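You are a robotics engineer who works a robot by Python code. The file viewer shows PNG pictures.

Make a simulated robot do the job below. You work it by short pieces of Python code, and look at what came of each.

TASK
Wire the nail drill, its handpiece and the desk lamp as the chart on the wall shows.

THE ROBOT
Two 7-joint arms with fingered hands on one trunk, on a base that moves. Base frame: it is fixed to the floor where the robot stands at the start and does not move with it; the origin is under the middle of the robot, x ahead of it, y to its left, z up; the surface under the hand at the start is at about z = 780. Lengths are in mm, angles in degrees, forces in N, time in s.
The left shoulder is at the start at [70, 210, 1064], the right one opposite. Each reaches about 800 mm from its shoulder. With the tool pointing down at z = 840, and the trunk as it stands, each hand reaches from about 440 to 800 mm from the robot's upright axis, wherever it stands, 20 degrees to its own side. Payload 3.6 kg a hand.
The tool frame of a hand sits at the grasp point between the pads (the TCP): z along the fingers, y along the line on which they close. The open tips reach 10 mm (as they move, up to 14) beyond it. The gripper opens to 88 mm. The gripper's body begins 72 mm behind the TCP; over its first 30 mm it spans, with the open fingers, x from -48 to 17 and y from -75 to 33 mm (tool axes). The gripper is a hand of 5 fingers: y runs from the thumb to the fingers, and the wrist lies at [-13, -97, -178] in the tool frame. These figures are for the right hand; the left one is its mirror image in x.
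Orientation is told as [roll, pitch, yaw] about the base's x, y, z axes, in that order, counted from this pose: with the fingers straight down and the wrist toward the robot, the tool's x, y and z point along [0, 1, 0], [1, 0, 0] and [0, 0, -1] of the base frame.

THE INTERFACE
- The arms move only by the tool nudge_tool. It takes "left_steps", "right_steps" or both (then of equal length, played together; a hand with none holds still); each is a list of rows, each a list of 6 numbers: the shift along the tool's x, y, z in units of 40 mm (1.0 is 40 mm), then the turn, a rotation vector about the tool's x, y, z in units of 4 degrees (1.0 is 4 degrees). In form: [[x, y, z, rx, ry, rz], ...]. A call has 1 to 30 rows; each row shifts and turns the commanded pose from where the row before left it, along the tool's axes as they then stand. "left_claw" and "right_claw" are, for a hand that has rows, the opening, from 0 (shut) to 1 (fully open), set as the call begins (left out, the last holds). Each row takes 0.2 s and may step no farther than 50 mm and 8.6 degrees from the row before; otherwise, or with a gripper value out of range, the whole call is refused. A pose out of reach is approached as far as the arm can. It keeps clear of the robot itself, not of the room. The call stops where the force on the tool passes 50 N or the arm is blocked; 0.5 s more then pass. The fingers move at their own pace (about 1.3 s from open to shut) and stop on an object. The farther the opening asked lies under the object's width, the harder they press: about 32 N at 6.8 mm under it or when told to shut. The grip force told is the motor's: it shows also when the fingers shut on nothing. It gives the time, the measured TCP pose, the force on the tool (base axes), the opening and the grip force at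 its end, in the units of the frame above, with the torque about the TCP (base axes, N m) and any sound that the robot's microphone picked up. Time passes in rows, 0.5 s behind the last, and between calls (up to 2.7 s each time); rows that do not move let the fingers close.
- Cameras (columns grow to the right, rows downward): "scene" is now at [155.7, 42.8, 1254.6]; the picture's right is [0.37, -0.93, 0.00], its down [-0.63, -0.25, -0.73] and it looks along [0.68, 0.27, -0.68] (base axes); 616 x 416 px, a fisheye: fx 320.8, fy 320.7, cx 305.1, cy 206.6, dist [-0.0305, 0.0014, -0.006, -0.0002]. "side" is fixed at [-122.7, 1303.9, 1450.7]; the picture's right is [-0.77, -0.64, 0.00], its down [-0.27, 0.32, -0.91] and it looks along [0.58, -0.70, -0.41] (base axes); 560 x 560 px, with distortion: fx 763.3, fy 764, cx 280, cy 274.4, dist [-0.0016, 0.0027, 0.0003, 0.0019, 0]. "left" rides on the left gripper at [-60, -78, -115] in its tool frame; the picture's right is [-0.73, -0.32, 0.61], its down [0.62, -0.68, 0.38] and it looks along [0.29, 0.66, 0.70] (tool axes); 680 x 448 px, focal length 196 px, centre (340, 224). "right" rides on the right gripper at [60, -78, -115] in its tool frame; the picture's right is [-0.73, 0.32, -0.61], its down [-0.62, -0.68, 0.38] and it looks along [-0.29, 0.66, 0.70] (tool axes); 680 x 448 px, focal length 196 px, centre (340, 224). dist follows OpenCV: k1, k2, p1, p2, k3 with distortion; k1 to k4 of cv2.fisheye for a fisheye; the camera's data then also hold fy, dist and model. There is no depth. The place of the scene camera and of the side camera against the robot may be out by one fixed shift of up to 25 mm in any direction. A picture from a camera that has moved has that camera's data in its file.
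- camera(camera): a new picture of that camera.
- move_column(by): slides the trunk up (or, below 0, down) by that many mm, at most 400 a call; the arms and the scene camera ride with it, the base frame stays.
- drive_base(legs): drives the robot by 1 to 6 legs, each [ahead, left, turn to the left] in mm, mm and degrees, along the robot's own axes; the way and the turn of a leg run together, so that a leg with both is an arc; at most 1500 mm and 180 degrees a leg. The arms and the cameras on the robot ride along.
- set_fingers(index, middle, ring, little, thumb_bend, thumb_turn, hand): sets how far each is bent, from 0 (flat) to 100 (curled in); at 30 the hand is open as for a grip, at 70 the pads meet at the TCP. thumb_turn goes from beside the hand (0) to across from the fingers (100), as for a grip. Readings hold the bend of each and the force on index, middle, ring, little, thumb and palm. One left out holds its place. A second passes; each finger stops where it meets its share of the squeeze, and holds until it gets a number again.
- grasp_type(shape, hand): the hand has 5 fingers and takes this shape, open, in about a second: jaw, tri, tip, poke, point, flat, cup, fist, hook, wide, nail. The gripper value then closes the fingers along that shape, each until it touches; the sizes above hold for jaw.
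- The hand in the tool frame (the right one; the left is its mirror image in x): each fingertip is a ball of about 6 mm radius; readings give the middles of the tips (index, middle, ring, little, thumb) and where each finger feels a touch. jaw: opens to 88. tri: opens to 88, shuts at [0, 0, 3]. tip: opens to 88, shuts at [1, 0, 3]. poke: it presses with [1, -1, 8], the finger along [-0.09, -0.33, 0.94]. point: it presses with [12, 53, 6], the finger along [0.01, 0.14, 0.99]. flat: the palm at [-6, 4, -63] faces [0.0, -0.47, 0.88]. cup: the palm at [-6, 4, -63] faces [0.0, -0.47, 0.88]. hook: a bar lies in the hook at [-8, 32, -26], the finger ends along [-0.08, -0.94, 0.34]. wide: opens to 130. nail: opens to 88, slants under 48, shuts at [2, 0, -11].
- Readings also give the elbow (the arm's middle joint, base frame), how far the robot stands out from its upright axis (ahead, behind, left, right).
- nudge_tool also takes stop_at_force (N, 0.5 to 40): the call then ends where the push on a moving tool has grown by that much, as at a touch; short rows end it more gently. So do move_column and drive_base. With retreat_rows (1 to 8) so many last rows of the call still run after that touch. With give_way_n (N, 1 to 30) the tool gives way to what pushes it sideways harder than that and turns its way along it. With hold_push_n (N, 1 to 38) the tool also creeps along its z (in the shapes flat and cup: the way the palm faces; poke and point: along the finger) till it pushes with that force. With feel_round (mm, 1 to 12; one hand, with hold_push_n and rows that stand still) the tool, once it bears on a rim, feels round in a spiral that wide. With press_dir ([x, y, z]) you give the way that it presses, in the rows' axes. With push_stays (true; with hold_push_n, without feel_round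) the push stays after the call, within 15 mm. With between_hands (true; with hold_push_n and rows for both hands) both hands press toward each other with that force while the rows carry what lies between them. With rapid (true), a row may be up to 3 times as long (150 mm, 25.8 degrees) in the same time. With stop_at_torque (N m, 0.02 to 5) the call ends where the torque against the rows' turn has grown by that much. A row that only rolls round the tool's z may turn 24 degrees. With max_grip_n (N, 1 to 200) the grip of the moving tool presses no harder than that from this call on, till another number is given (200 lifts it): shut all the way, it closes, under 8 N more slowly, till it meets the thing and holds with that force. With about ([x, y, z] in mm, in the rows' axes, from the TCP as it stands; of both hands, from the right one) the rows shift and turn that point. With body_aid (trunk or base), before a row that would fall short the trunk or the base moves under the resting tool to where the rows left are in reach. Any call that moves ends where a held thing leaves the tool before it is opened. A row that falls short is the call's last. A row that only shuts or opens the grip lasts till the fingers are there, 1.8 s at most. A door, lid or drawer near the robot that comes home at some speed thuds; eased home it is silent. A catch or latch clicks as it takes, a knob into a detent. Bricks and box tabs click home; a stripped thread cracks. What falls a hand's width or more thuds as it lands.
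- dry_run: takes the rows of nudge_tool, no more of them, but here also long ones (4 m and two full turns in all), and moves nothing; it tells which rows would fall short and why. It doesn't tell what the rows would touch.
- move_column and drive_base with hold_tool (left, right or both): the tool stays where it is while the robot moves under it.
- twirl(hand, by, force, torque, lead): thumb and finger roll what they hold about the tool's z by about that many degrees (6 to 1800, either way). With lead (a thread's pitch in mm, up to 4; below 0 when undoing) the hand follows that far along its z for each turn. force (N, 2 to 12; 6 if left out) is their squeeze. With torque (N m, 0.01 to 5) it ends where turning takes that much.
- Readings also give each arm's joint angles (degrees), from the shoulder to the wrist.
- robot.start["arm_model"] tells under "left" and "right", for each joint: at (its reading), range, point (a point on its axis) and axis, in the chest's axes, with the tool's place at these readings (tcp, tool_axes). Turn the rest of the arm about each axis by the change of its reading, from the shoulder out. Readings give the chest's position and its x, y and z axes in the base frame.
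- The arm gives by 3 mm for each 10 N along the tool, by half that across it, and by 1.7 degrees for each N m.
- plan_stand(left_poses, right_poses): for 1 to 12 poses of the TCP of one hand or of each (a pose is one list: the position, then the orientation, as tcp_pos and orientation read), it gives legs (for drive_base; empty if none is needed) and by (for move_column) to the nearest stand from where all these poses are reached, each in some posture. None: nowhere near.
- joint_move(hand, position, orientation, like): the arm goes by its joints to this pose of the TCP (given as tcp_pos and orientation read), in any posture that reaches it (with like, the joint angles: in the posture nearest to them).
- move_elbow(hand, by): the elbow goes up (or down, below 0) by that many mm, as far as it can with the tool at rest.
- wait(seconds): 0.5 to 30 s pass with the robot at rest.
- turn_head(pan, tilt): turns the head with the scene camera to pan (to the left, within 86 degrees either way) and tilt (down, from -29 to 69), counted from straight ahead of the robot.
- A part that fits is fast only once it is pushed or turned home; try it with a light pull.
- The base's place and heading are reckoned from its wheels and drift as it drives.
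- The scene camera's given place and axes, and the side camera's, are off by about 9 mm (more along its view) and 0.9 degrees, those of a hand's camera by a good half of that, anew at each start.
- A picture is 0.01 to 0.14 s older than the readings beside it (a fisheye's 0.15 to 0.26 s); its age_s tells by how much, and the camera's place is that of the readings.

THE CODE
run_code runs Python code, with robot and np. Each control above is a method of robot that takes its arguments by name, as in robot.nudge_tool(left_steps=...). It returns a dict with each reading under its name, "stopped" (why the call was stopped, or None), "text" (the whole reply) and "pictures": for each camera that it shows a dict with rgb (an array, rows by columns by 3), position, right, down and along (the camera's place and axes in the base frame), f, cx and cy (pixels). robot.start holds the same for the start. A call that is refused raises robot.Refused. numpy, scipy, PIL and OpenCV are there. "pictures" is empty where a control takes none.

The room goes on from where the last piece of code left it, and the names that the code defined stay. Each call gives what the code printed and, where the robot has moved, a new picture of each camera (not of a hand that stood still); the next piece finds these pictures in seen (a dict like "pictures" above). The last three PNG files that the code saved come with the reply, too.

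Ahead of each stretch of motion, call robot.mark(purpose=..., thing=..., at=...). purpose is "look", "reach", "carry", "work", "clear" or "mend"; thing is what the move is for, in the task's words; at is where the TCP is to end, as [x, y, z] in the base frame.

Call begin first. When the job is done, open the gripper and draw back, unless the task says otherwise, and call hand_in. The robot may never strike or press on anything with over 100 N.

Request:
begin()

```text
The code runs in /workdir/runs/start0.
time: 0.0
left_tcp_pos: [438.1, 363.1, 1064.8]
left_orientation: [-0.1, 0.2, 0.0]
left_contact_force: [0.4, 0.0, -0.6]
left_ft_torque: [0.0, 0.01, 0.05]
left_opening: 87.8
left_gripper_force: 0.0
left_shape: jaw
left_bend: [30.0, 30.0, 30.0, 30.0, 30.0, 97.0]
left_finger forces: [0.0, 0.1, 0.0, 0.1, 0.0, 0.1]
left_fingertips: [[-5.4, 49.1, 2.4], [9.7, 50.2, 2.5], [23.2, 50.1, 0.9], [35.2, 47.9, -16.4], [0.1, -49.9, 0.1]]
left_joint angles: [7.5, 108.1, 16.4, 117.1, 98.0, -70.3, 32.8]
left_elbow: [84.1, 499.0, 1169.5]
right_tcp_pos: [573.7, 13.6, 1046.9]
right_orientation: [-0.1, 0.0, 0.0]
right_contact_force: [0.5, 0.0, 0.0]
right_ft_torque: [-0.01, 0.02, 0.01]
right_opening: 87.5
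right_gripper_force: 0.0
right_shape: jaw
right_bend: [30.0, 30.0, 30.0, 30.0, 30.0, 97.0]
right_finger forces: [0.0, 0.1, 0.0, 0.1, 0.0, 0.0]
right_fingertips: [[5.4, 49.0, 1.2], [-8.7, 50.4, 3.2], [-23.0, 50.1, -0.1], [-36.6, 48.2, -16.3], [0.1, -50.3, 0.8]]
right_joint angles: [115.7, 14.8, -95.1, 83.9, -100.3, 80.9, -109.6]
right_elbow: [345.8, -259.6, 1192.5]
trunk travel left (down, up): [-600.0, 340.0]
robot x, y, heading: [1.1, 1.8, 0.1]
stands out: [638.0, 267.0, 575.0, 323.0]
chest position: [1.3, 2.4, 1063.3]
chest axes: [[1.0, 0.0, -0.0025], [0.0, 1.0, -0.0014], [0.0025, 0.0014, 1.0]]
head pan, tilt: [21.8, 42.9]
at 0 s; pictures: scene, right, left, side
```

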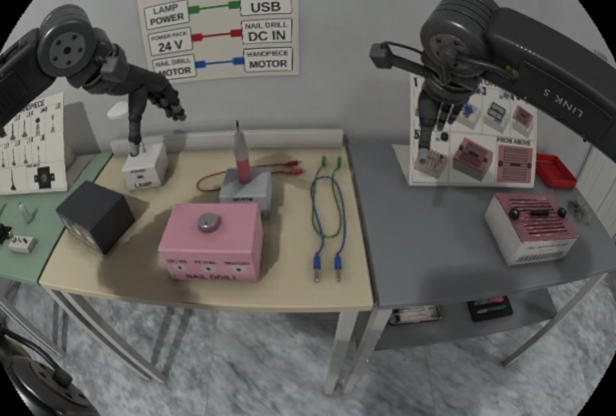

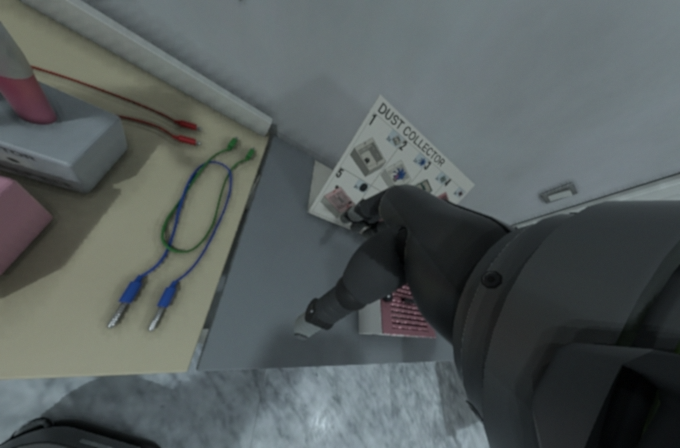

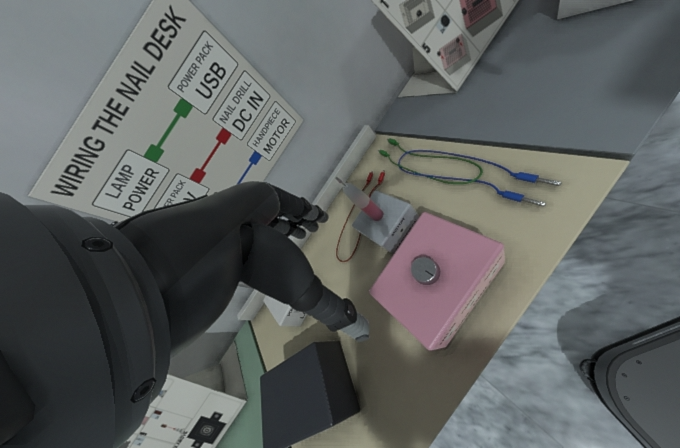

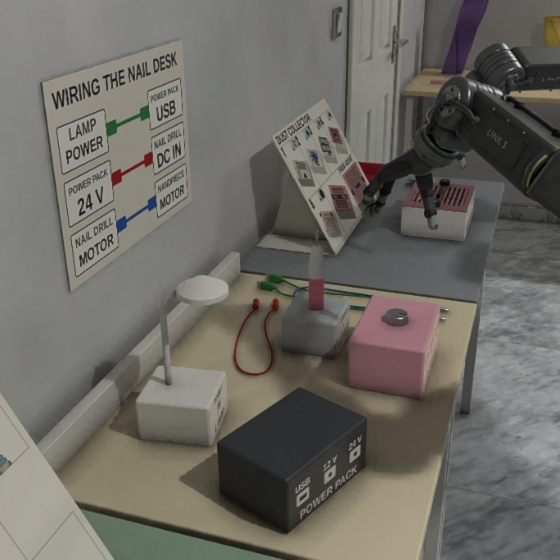

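```python
import numpy as np, cv2, json, os
from PIL import Image
print(os.getcwd())
S=robot.start
print([k for k in S.keys()])
for k,p in S['pictures'].items():
    print(k,{a:(b if a!='rgb' else b.shape) for a,b in p.items()})
print(json.dumps(S['arm_model'],default=lambda o:np.array(o).tolist()))
def crop(p,box,s,name):
    im=Image.fromarray(p['rgb'] if isinstance(p,dict) else p).crop(box)
    im=im.resize((int(im.width*s),int(im.height*s)),Image.BICUBIC); im.save(name)
P0=S['pictures']
crop(P0['scene'],(40,90,380,320),4,'a.png')
crop(P0['side'],(100,230,500,550),3.5,'b.png')
crop(P0['left'],(240,100,600,448),3.5,'c.png')
```

```text
/workdir/runs/start0
['stopped', 'text', 'time', 'left_tcp_pos', 'left_orientation', 'left_contact_force', 'left_ft_torque', 'left_opening', 'left_gripper_force', 'left_shape', 'left_bend', 'left_finger forces', 'left_fingertips', 'left_joint angles', 'left_elbow', 'right_tcp_pos', 'right_orientation', 'right_contact_force', 'right_ft_torque', 'right_opening', 'right_gripper_force', 'right_shape', 'right_bend', 'right_finger forces', 'right_fingertips', 'right_joint angles', 'right_elbow', 'trunk travel left (down, up)', 'robot x, y, heading', 'stands out', 'chest position', 'chest axes', 'head pan, tilt', 'pictures', 'arm_model']
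scene {'position': array([ 155.7,   42.8, 1254.6]), 'right': array([ 3.720e-01, -9.282e-01,  4.000e-04]), 'down': array([-0.6341, -0.2544, -0.7302]), 'along': array([ 0.6779,  0.2714, -0.6833]), 'f': 320.8, 'cx': 305.1, 'cy': 206.6, 'fy': 320.7, 'dist': array([-0.0305,  0.0014, -0.006 , -0.0002]), 'model': 'fisheye', 'age_s': 0.192, 'rgb': (416, 616, 3)}
right {'position': array([ 495.1,   73.3, 1162.2]), 'right': array([ 0.3237, -0.7256,  0.6073]), 'down': array([-0.6808, -0.6243, -0.383 ]), 'along': array([ 0.657 , -0.2895, -0.6961]), 'f': 195.6, 'cx': 340.0, 'cy': 224.0, 'age_s': 0.029, 'rgb': (448, 680, 3)}
left {'position': array([ 360.4,  303.8, 1179.9]), 'right': array([-0.3229, -0.7264, -0.6066]), 'down': array([-0.6824,  0.6228, -0.3826]), 'along': array([ 0.6557,  0.2903, -0.6969]), 'f': 195.6, 'cx': 340.0, 'cy': 224.0, 'age_s': 0.038, 'rgb': (448, 680, 3)}
side {'position': array([-122.7, 1303.9, 1450.7]), 'right': array([-0.7671, -0.6416,  0.    ]), 'down': array([-0.2653,  0.3172, -0.9105]), 'along': array([ 0.5841, -0.6984, -0.4135]), 'f': 763.3, 'cx': 280.0, 'cy': 274.4, 'fy': 764.0, 'dist': array([-0.0016,  0.0027,  0.0003,  0.0019,  0.    ]), 'model': 'radial', 'age_s': 0.031, 'rgb': (560, 560, 3)}
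{"left": {"at": [7.5, 108.07, 16.37, 117.08, 97.96, -70.32, 32.84], "range": [[-66.0, 170.0], [-23.0, 147.0], [-147.0, 147.0], [2.0, 144.0], [-164.0, 164.0], [-81.0, 81.0], [-172.0, 172.0]], "point": [[67.4, 140.9, 0.5], [67.4, 208.8, 0.6], [63.6, 296.3, 29.0], [81.4, 497.8, 106.8], [170.1, 473.6, 139.5], [335.3, 372.4, 180.9], [368.5, 372.5, 137.1]], "axis": [[0.0, -1.0, -0.0014], [0.9911, -0.0002, 0.1329], [0.0412, -0.9502, -0.3088], [0.4005, 0.2988, -0.8662], [-0.8338, 0.5109, -0.2093], [-0.4317, -0.8397, -0.3295], [-0.6048, -0.0015, 0.7964]], "slides": [false, false, false, false, false, false, false], "tcp": [432.8, 360.2, 3.4], "tool_axes": [[-0.0002, 1.0, 0.0018], [1.0, 0.0002, 0.0038], [0.0038, 0.0018, -1.0]]}, "right": {"at": [115.65, 14.83, -95.14, 83.92, -100.28, 80.88, -109.6], "range": [[-66.0, 170.0], [-23.0, 147.0], [-147.0, 147.0], [2.0, 144.0], [-164.0, 164.0], [-81.0, 81.0], [-172.0, 172.0]], "point": [[67.4, -143.8, 0.1], [67.4, -211.8, 0.0], [147.5, -235.4, 38.7], [342.2, -262.4, 129.9], [400.0, -186.1, 149.0], [471.2, -1.9, 164.1], [504.5, -1.9, 120.3]], "axis": [[0.0, -1.0, -0.0014], [0.4351, 0.0013, -0.9004], [0.8704, -0.2565, 0.4203], [-0.4128, 0.0853, 0.9068], [0.3592, 0.9302, 0.0759], [-0.75, 0.3361, -0.5697], [0.6053, 0.0016, -0.796]], "slides": [false, false, false, false, false, false, false], "tcp": [568.8, 11.0, -13.3], "tool_axes": [[-0.0004, 1.0, 0.0017], [1.0, 0.0004, 0.0044], [0.0044, 0.0017, -1.0]]}}
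at 0 s; pictures: a.png, b.png, c.png
```

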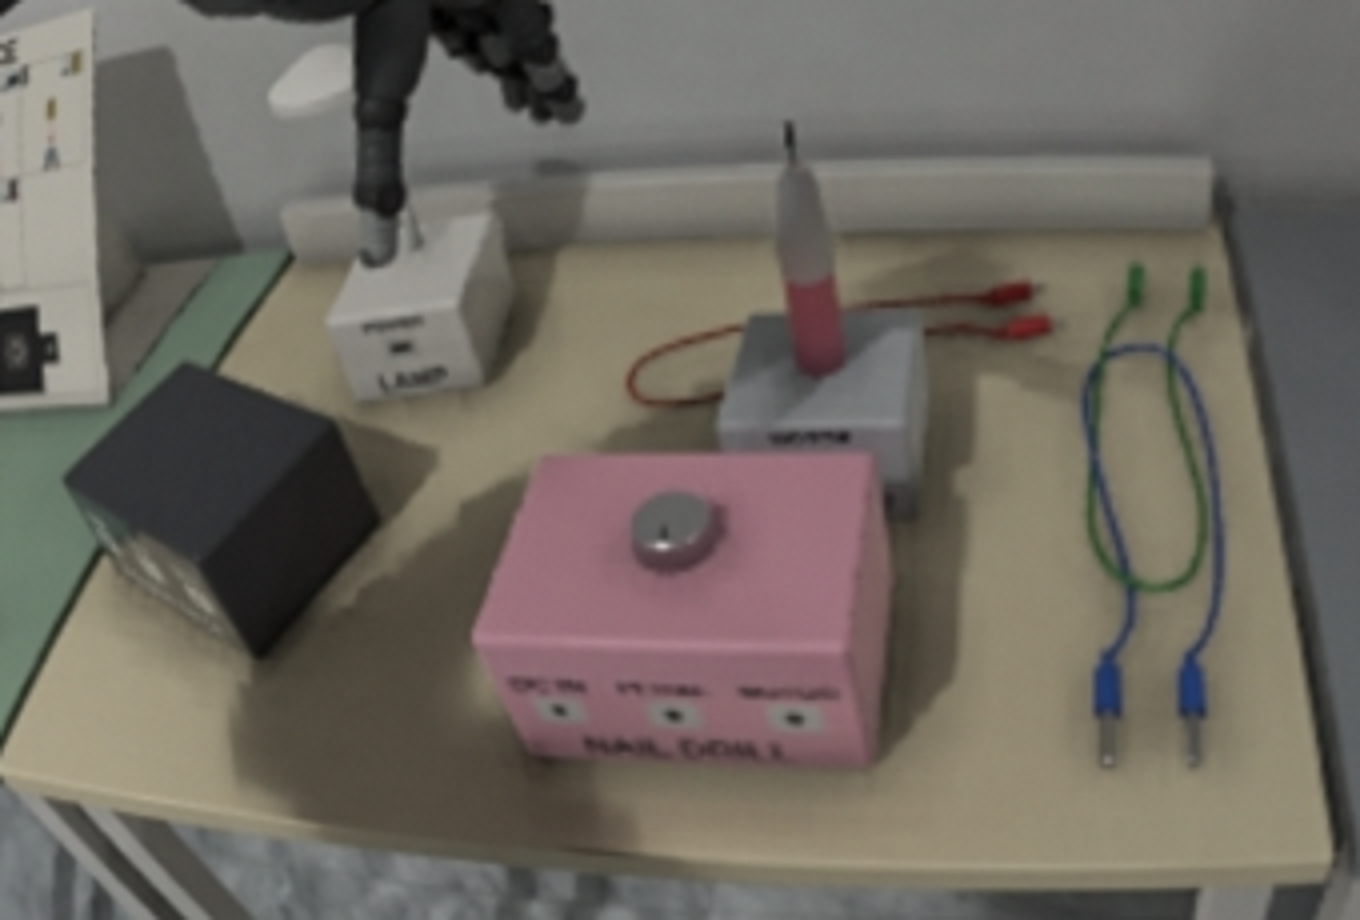

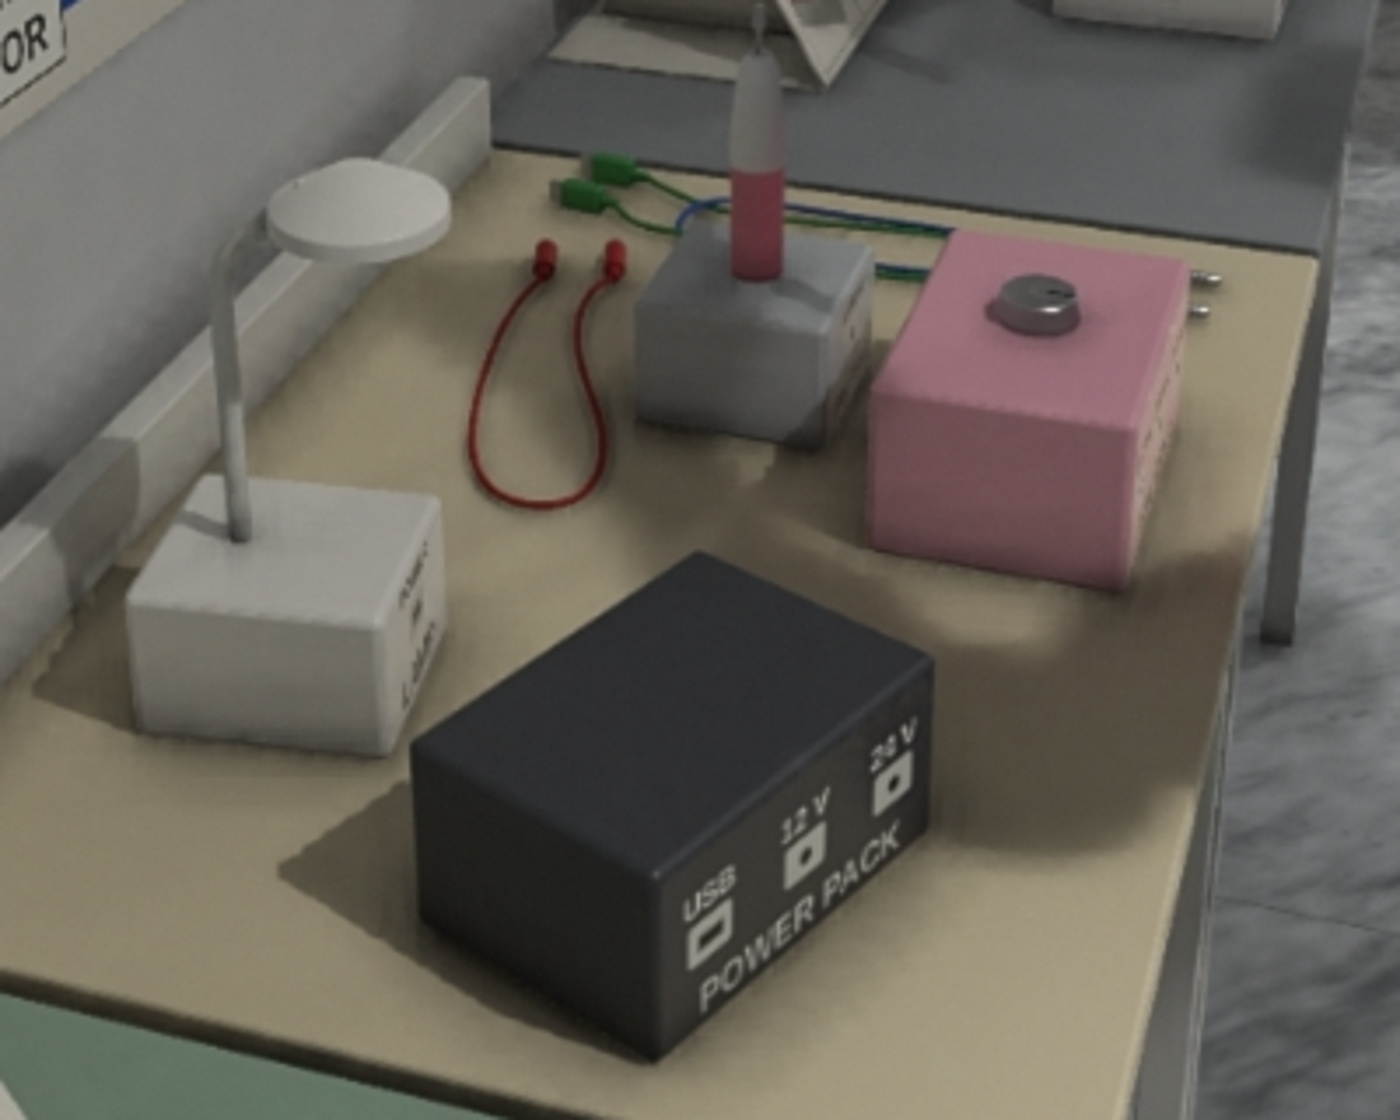

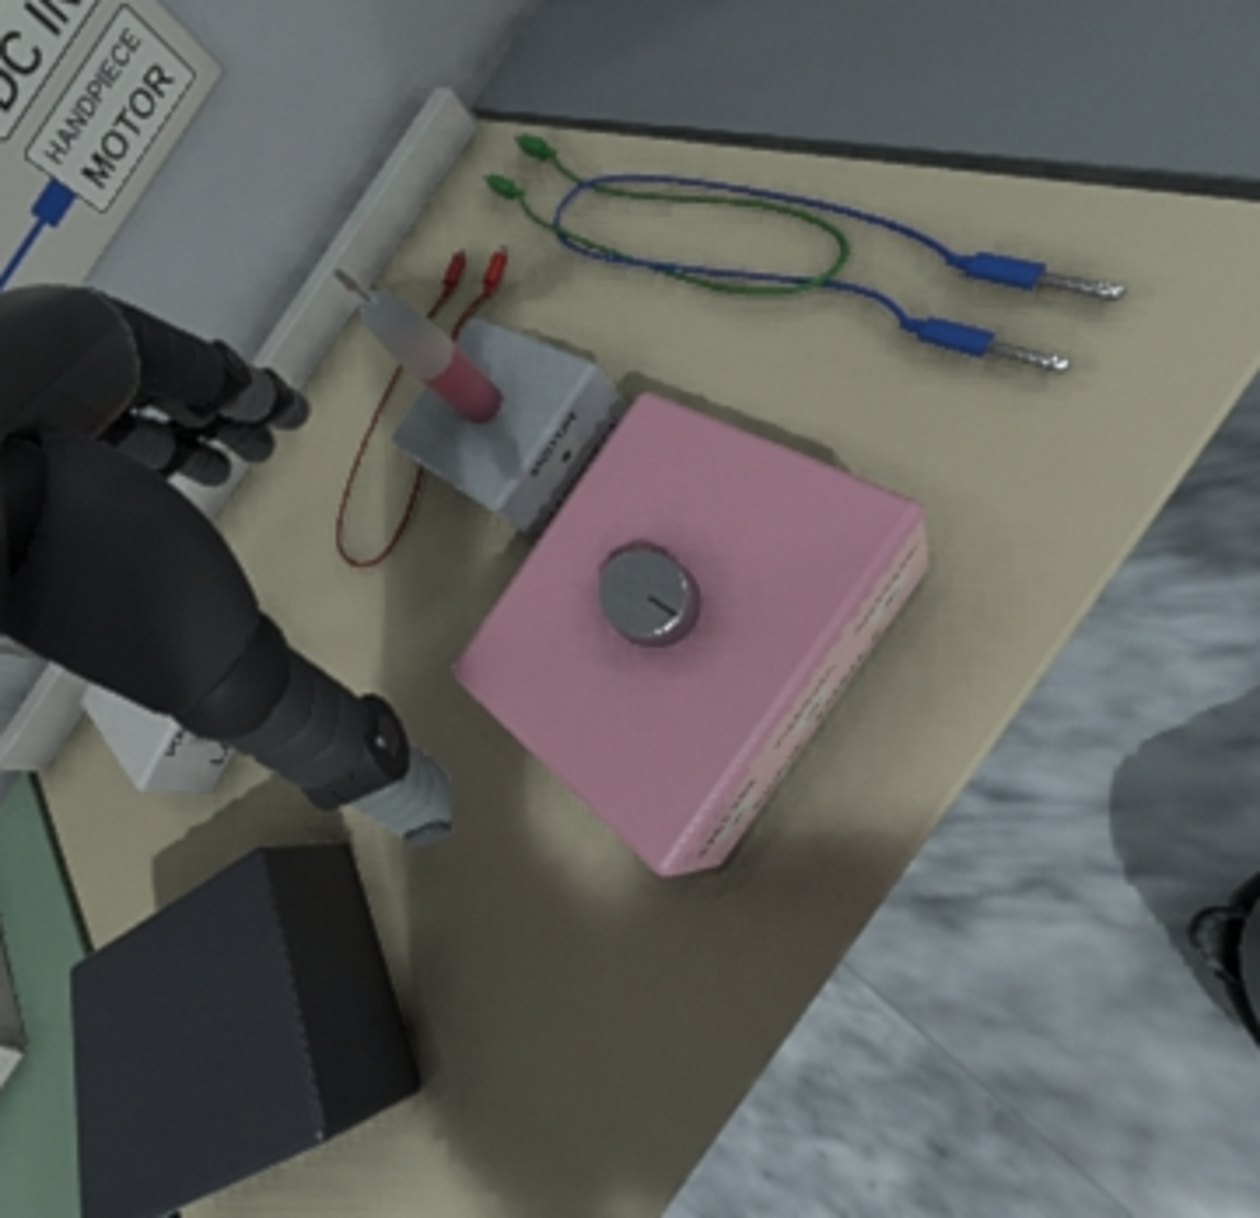

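```python
from scipy.spatial.transform import Rotation as Rot
from scipy.optimize import least_squares
np.set_printoptions(precision=2,suppress=True,linewidth=160)
def Rc(p):
    M=np.array([p['right'],p['down'],p['along']],float)
    U,_,Vt=np.linalg.svd(M); return U@Vt
def proj(p,X):
    X=np.atleast_2d(np.array(X,float)); c=(X-p['position'])@Rc(p).T
    m=p.get('model'); fy=p.get('fy',p['f'])
    if m=='fisheye':
        r=np.hypot(c[:,0],c[:,1]); th=np.arctan2(r,c[:,2]); k=p['dist']
        td=th*(1+k[0]*th**2+k[1]*th**4+k[2]*th**6+k[3]*th**8)
        x=c[:,0]/np.maximum(r,1e-9)*td; y=c[:,1]/np.maximum(r,1e-9)*td
    else:
        x=c[:,0]/c[:,2]; y=c[:,1]/c[:,2]
        if m=='radial':
            k1,k2,p1,p2,k3=p['dist']; r2=x*x+y*y; g=1+k1*r2+k2*r2**2+k3*r2**3
            x,y=x*g+2*p1*x*y+p2*(r2+2*x*x), y*g+p1*(r2+2*y*y)+2*p2*x*y
    return np.c_[x*p['f']+p['cx'],y*fy+p['cy']]
def ray(p,uv):
    uv=np.atleast_2d(np.array(uv,float)); fy=p.get('fy',p['f']); m=p.get('model')
    K=np.array([[p['f'],0,p['cx']],[0,fy,p['cy']],[0,0,1.]])
    if m=='fisheye': n=cv2.fisheye.undistortPoints(uv.reshape(-1,1,2),K,np.array(p['dist'],float)).reshape(-1,2)
    elif m=='radial': n=cv2.undistortPoints(uv.reshape(-1,1,2),K,np.array(p['dist'],float)).reshape(-1,2)
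    else: n=(uv-[p['cx'],p['cy']])/p['f']
    d=np.c_[n,np.ones(len(n))]@Rc(p); return d/np.linalg.norm(d,axis=1)[:,None]
def onz(p,uv,z):
    d=ray(p,uv); t=(z-p['position'][2])/d[:,2]; return p['position']+d*t[:,None]
def tri(obs):
    A=np.zeros((3,3));b=np.zeros(3)
    for p,uv in obs:
        d=ray(p,uv)[0]; M=np.eye(3)-np.outer(d,d); A+=M; b+=M@p['position']
    X=np.linalg.solve(A,b); return X,[ (proj(p,X)[0]-uv).round(1).tolist() for p,uv in obs]
def snap(cam,n=6):
    ps=[robot.camera(camera=cam)['pictures'][cam] for i in range(n)]
    p=dict(ps[-1]); p['rgb']=np.clip(np.mean([q['rgb'].astype(float) for q in ps],0)+.5,0,255).astype(np.uint8); return p
from PIL import ImageDraw
def view(p,box,s,name,pts=None,lines=None,gain=1.0,gamma=1.0,tick=10):
    a=p['rgb'].astype(float)/255; a=np.clip(a*gain,0,1)**gamma
    im=Image.fromarray((a*255).astype(np.uint8)).crop(box); im=im.resize((int(im.width*s),int(im.height*s)),Image.BICUBIC)
    d=ImageDraw.Draw(im); f=lambda u,v:((u+.5-box[0])*s,(v+.5-box[1])*s)
    for u in range((box[0]//tick+1)*tick,box[2],tick):
        x=f(u,0)[0]; d.line([x,0,x,8],fill=(255,255,0)); d.text((x+2,8),str(u),fill=(255,255,0))
    for v in range((box[1]//tick+1)*tick,box[3],tick):
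        y=f(0,v)[1]; d.line([0,y,8,y],fill=(255,255,0)); d.text((10,y-5),str(v),fill=(255,255,0))
    if pts is not None:
        for q in np.atleast_2d(pts):
            x,y=f(*q); d.ellipse([x-3,y-3,x+3,y+3],outline=(0,255,255))
    if lines is not None:
        for L in lines: d.line([f(*q) for q in L],fill=(255,255,0))
    im.save(name)
A0={c:snap(c) for c in ['scene','side','left','right']}
view(A0['right'],(80,100,290,350),5,'a.png',gain=1.4)
view(A0['left'],(340,120,580,230),6,'b.png',gain=1.3)
view(A0['side'],(230,255,460,345),6,'c.png',gain=1.4)
```

```text
at 0 s; pictures: a.png, b.png, c.png
```

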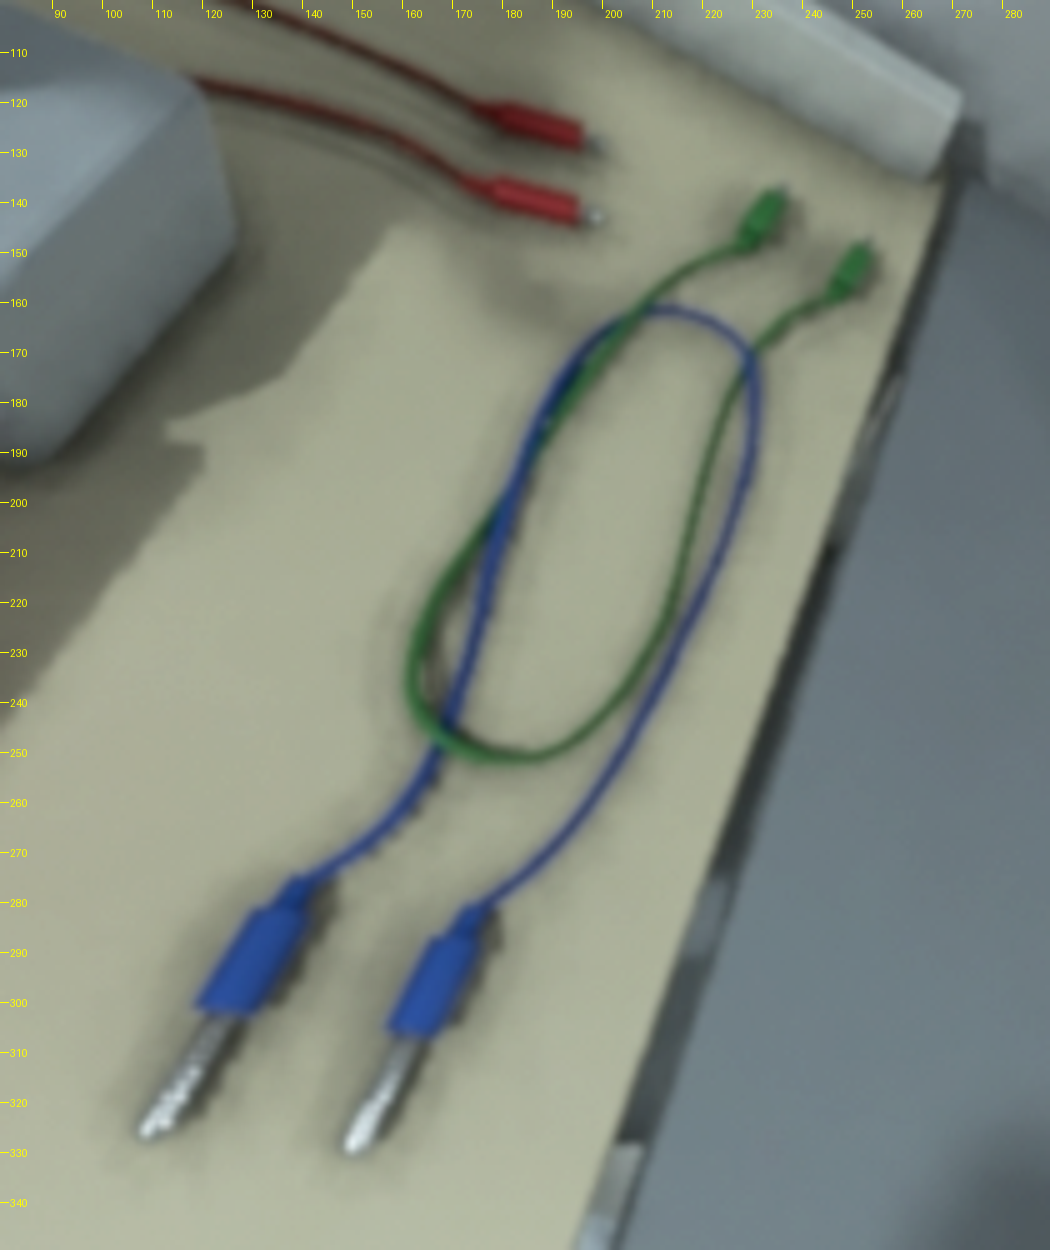

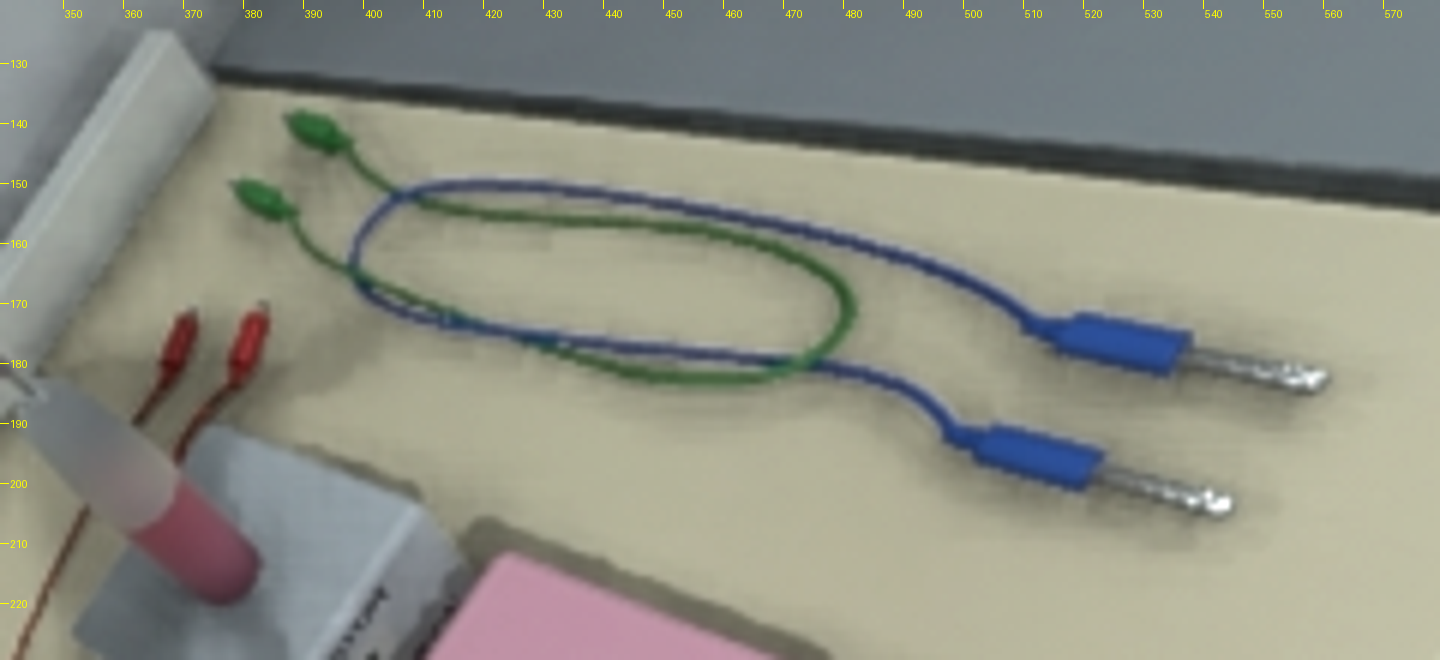

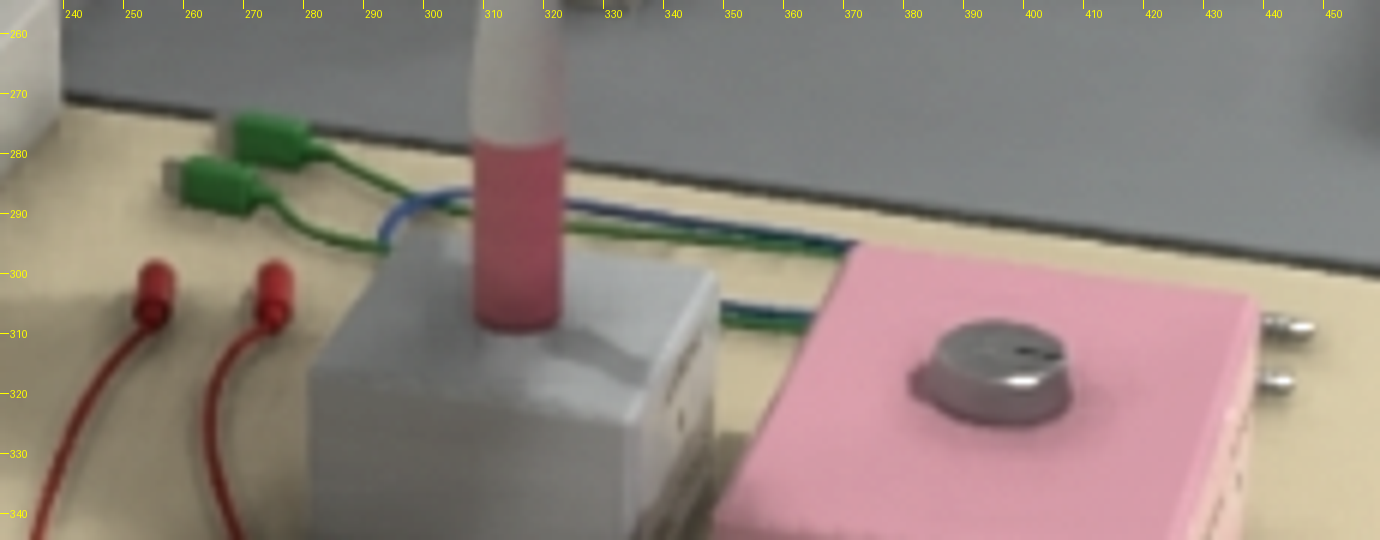

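```python
view(A0['scene'],(150,110,360,300),6.5,'a.png',gain=1.4)
view(A0['scene'],(40,95,190,275),7,'b.png',gain=1.5,gamma=.8)
view(A0['side'],(125,260,460,545),4.2,'c.png',gain=1.3,gamma=.8)
```

```text
at 0 s; pictures: a.png, b.png, c.png
```

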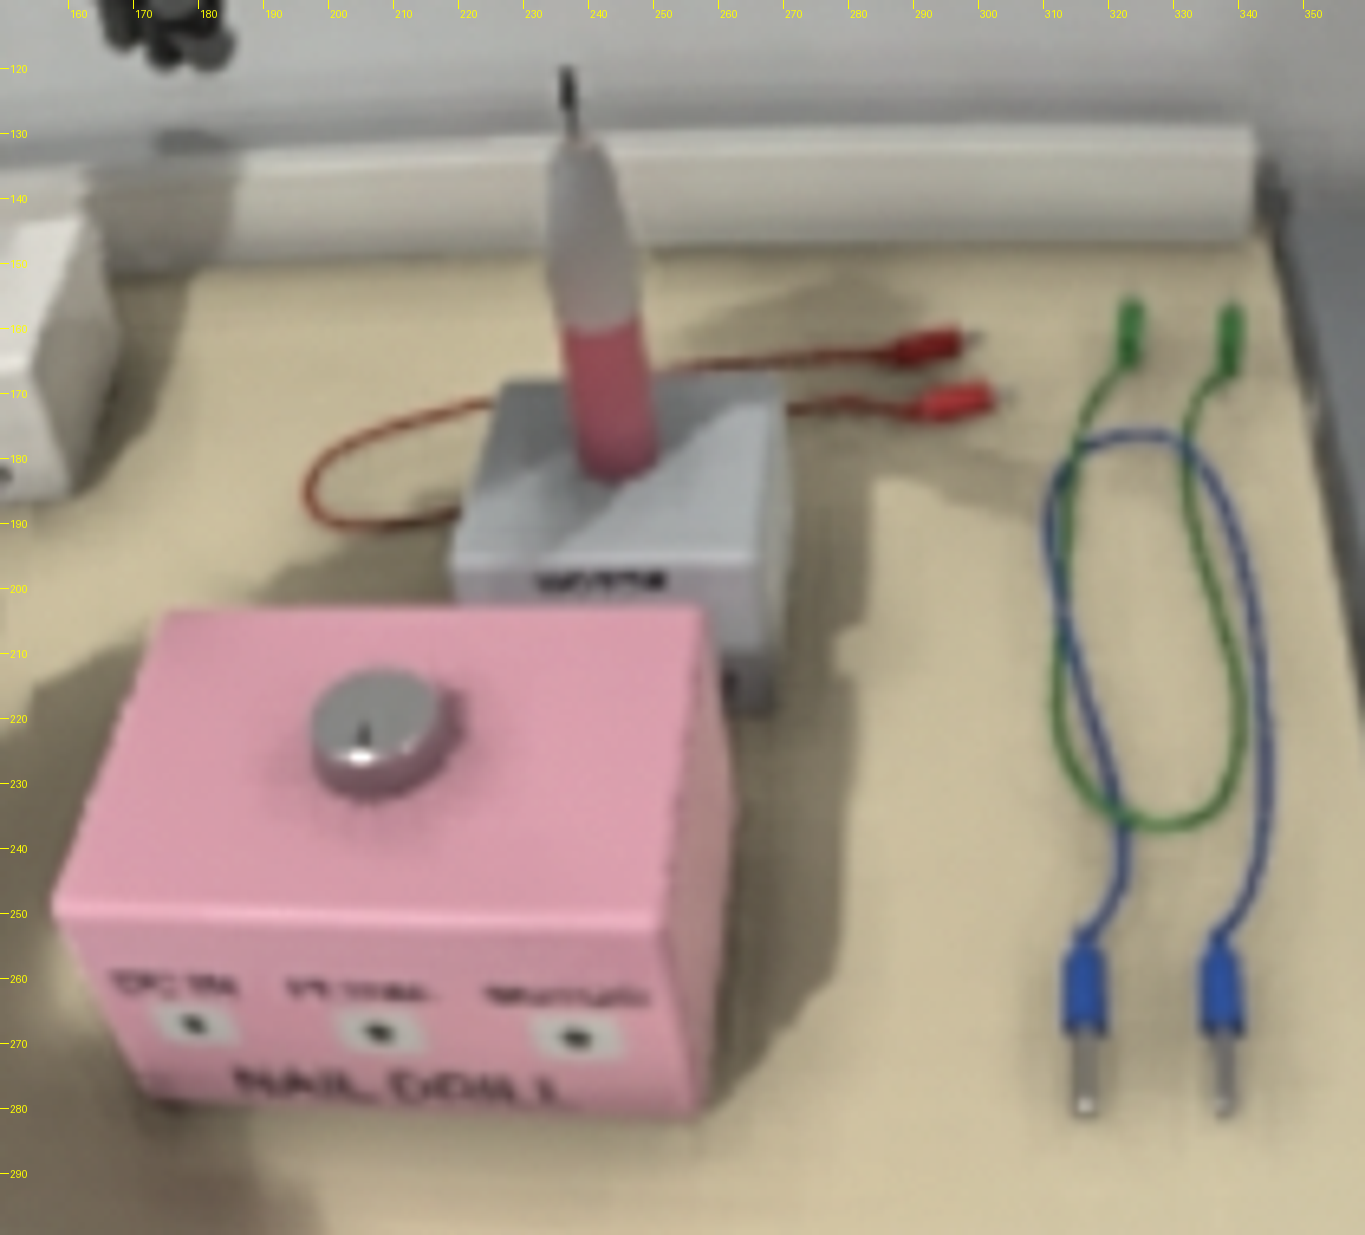

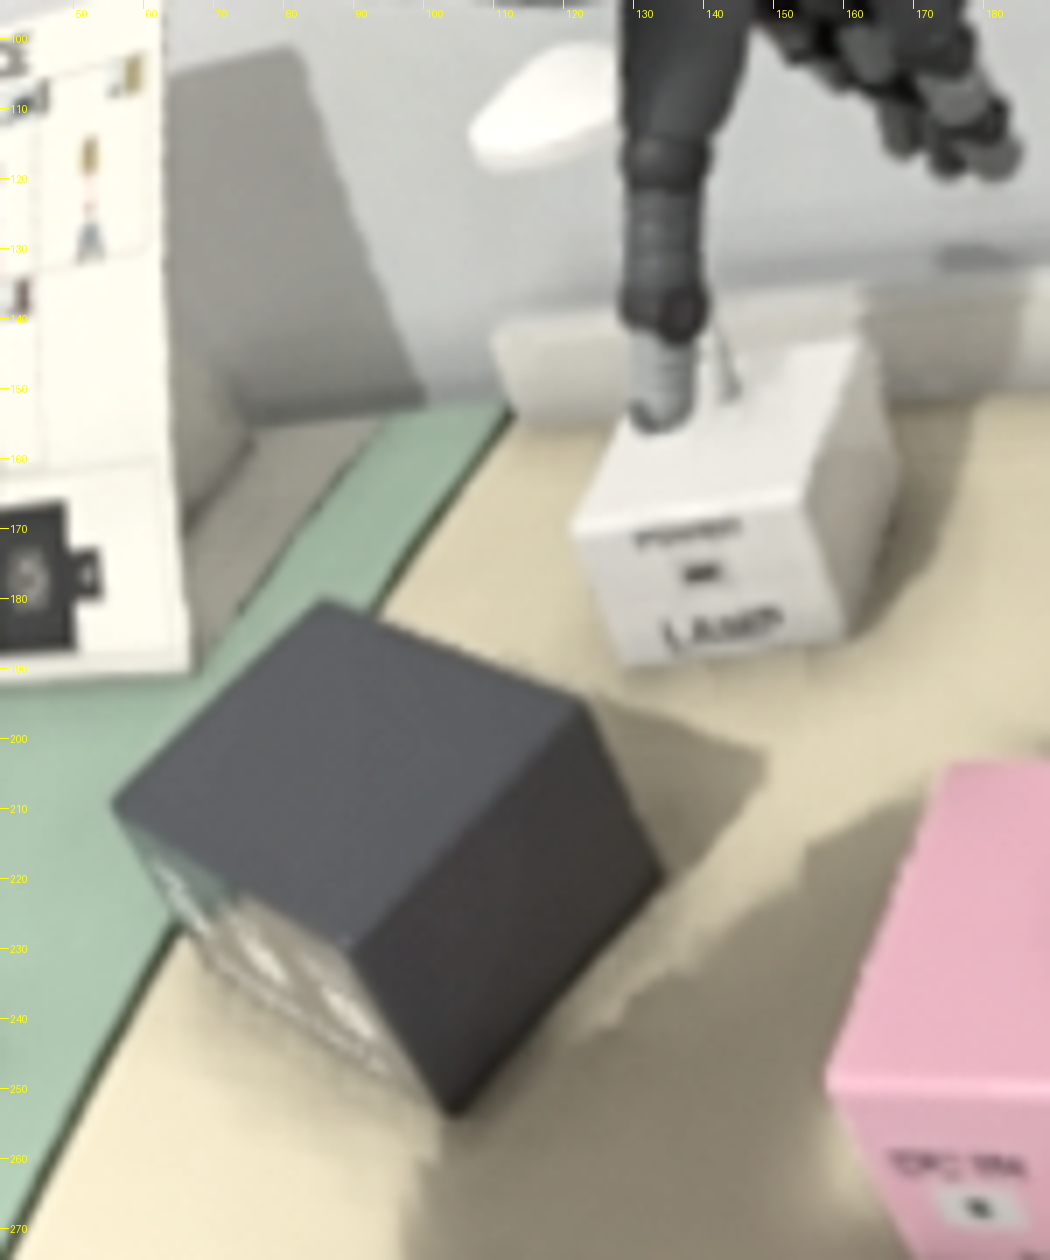

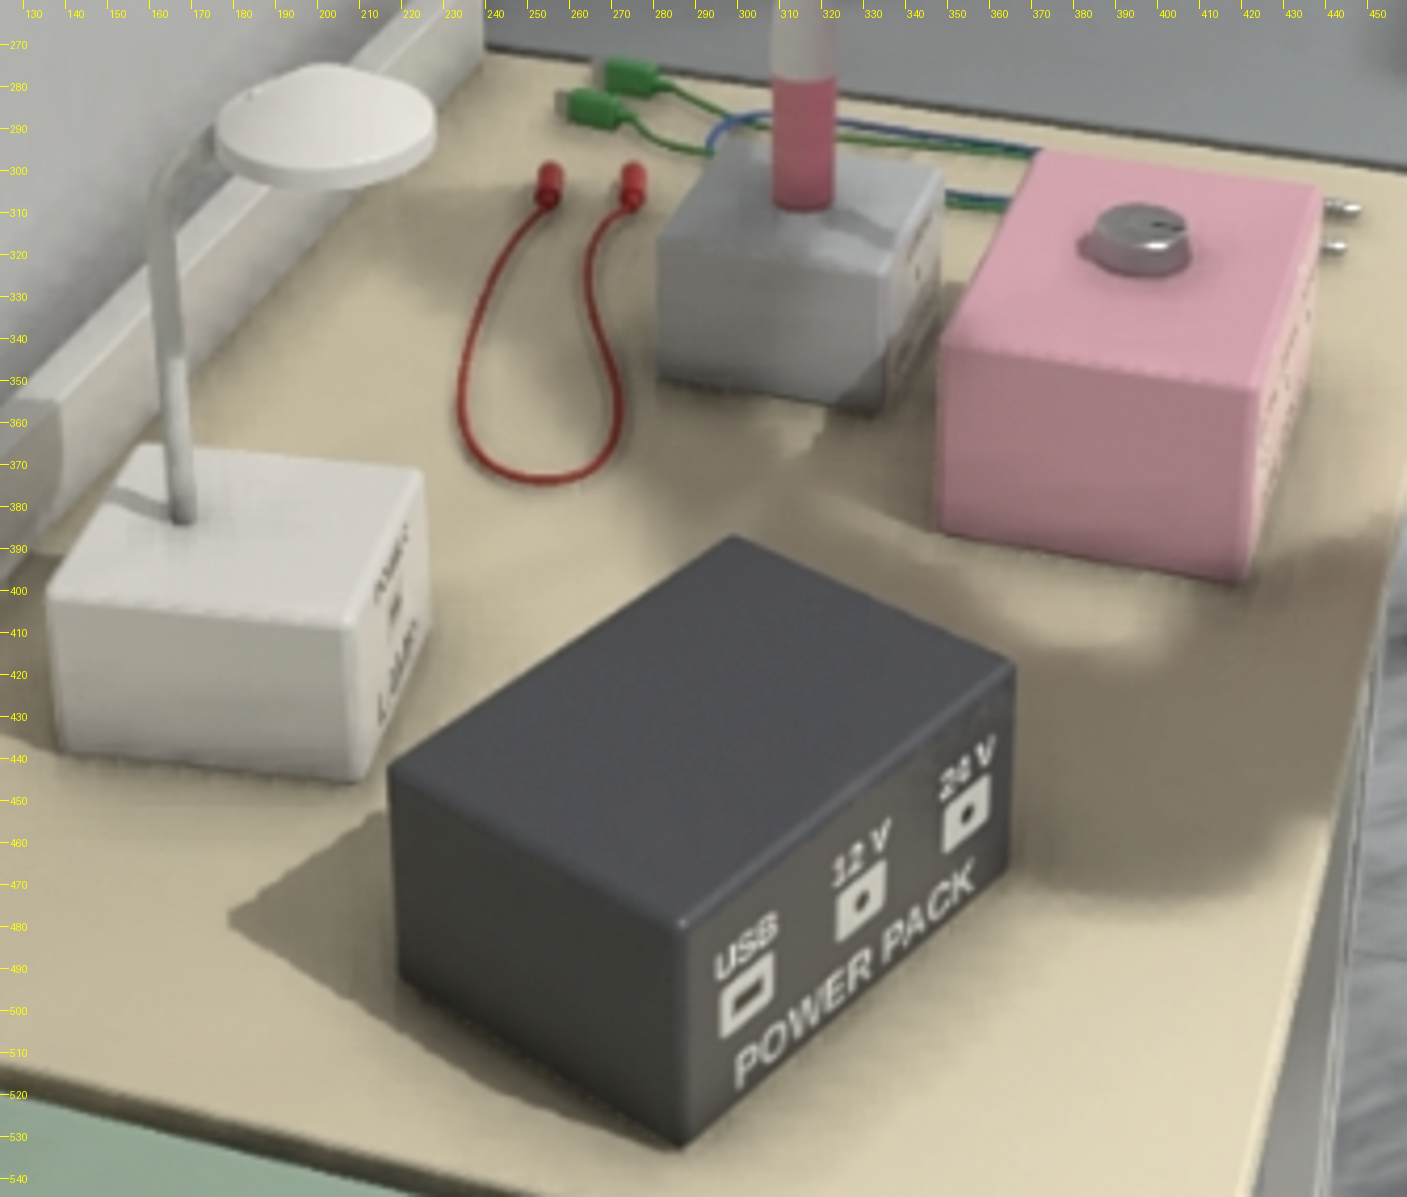

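```python
view(A0['left'],(330,170,520,360),7,'a.png',gain=1.3)
view(A0['left'],(240,270,380,448),7,'b.png',gain=1.5,gamma=.8)
view(A0['right'],(0,10,160,290),5,'c.png',gain=1.4,gamma=.8)
```

```text
at 0 s; pictures: a.png, b.png, c.png
```

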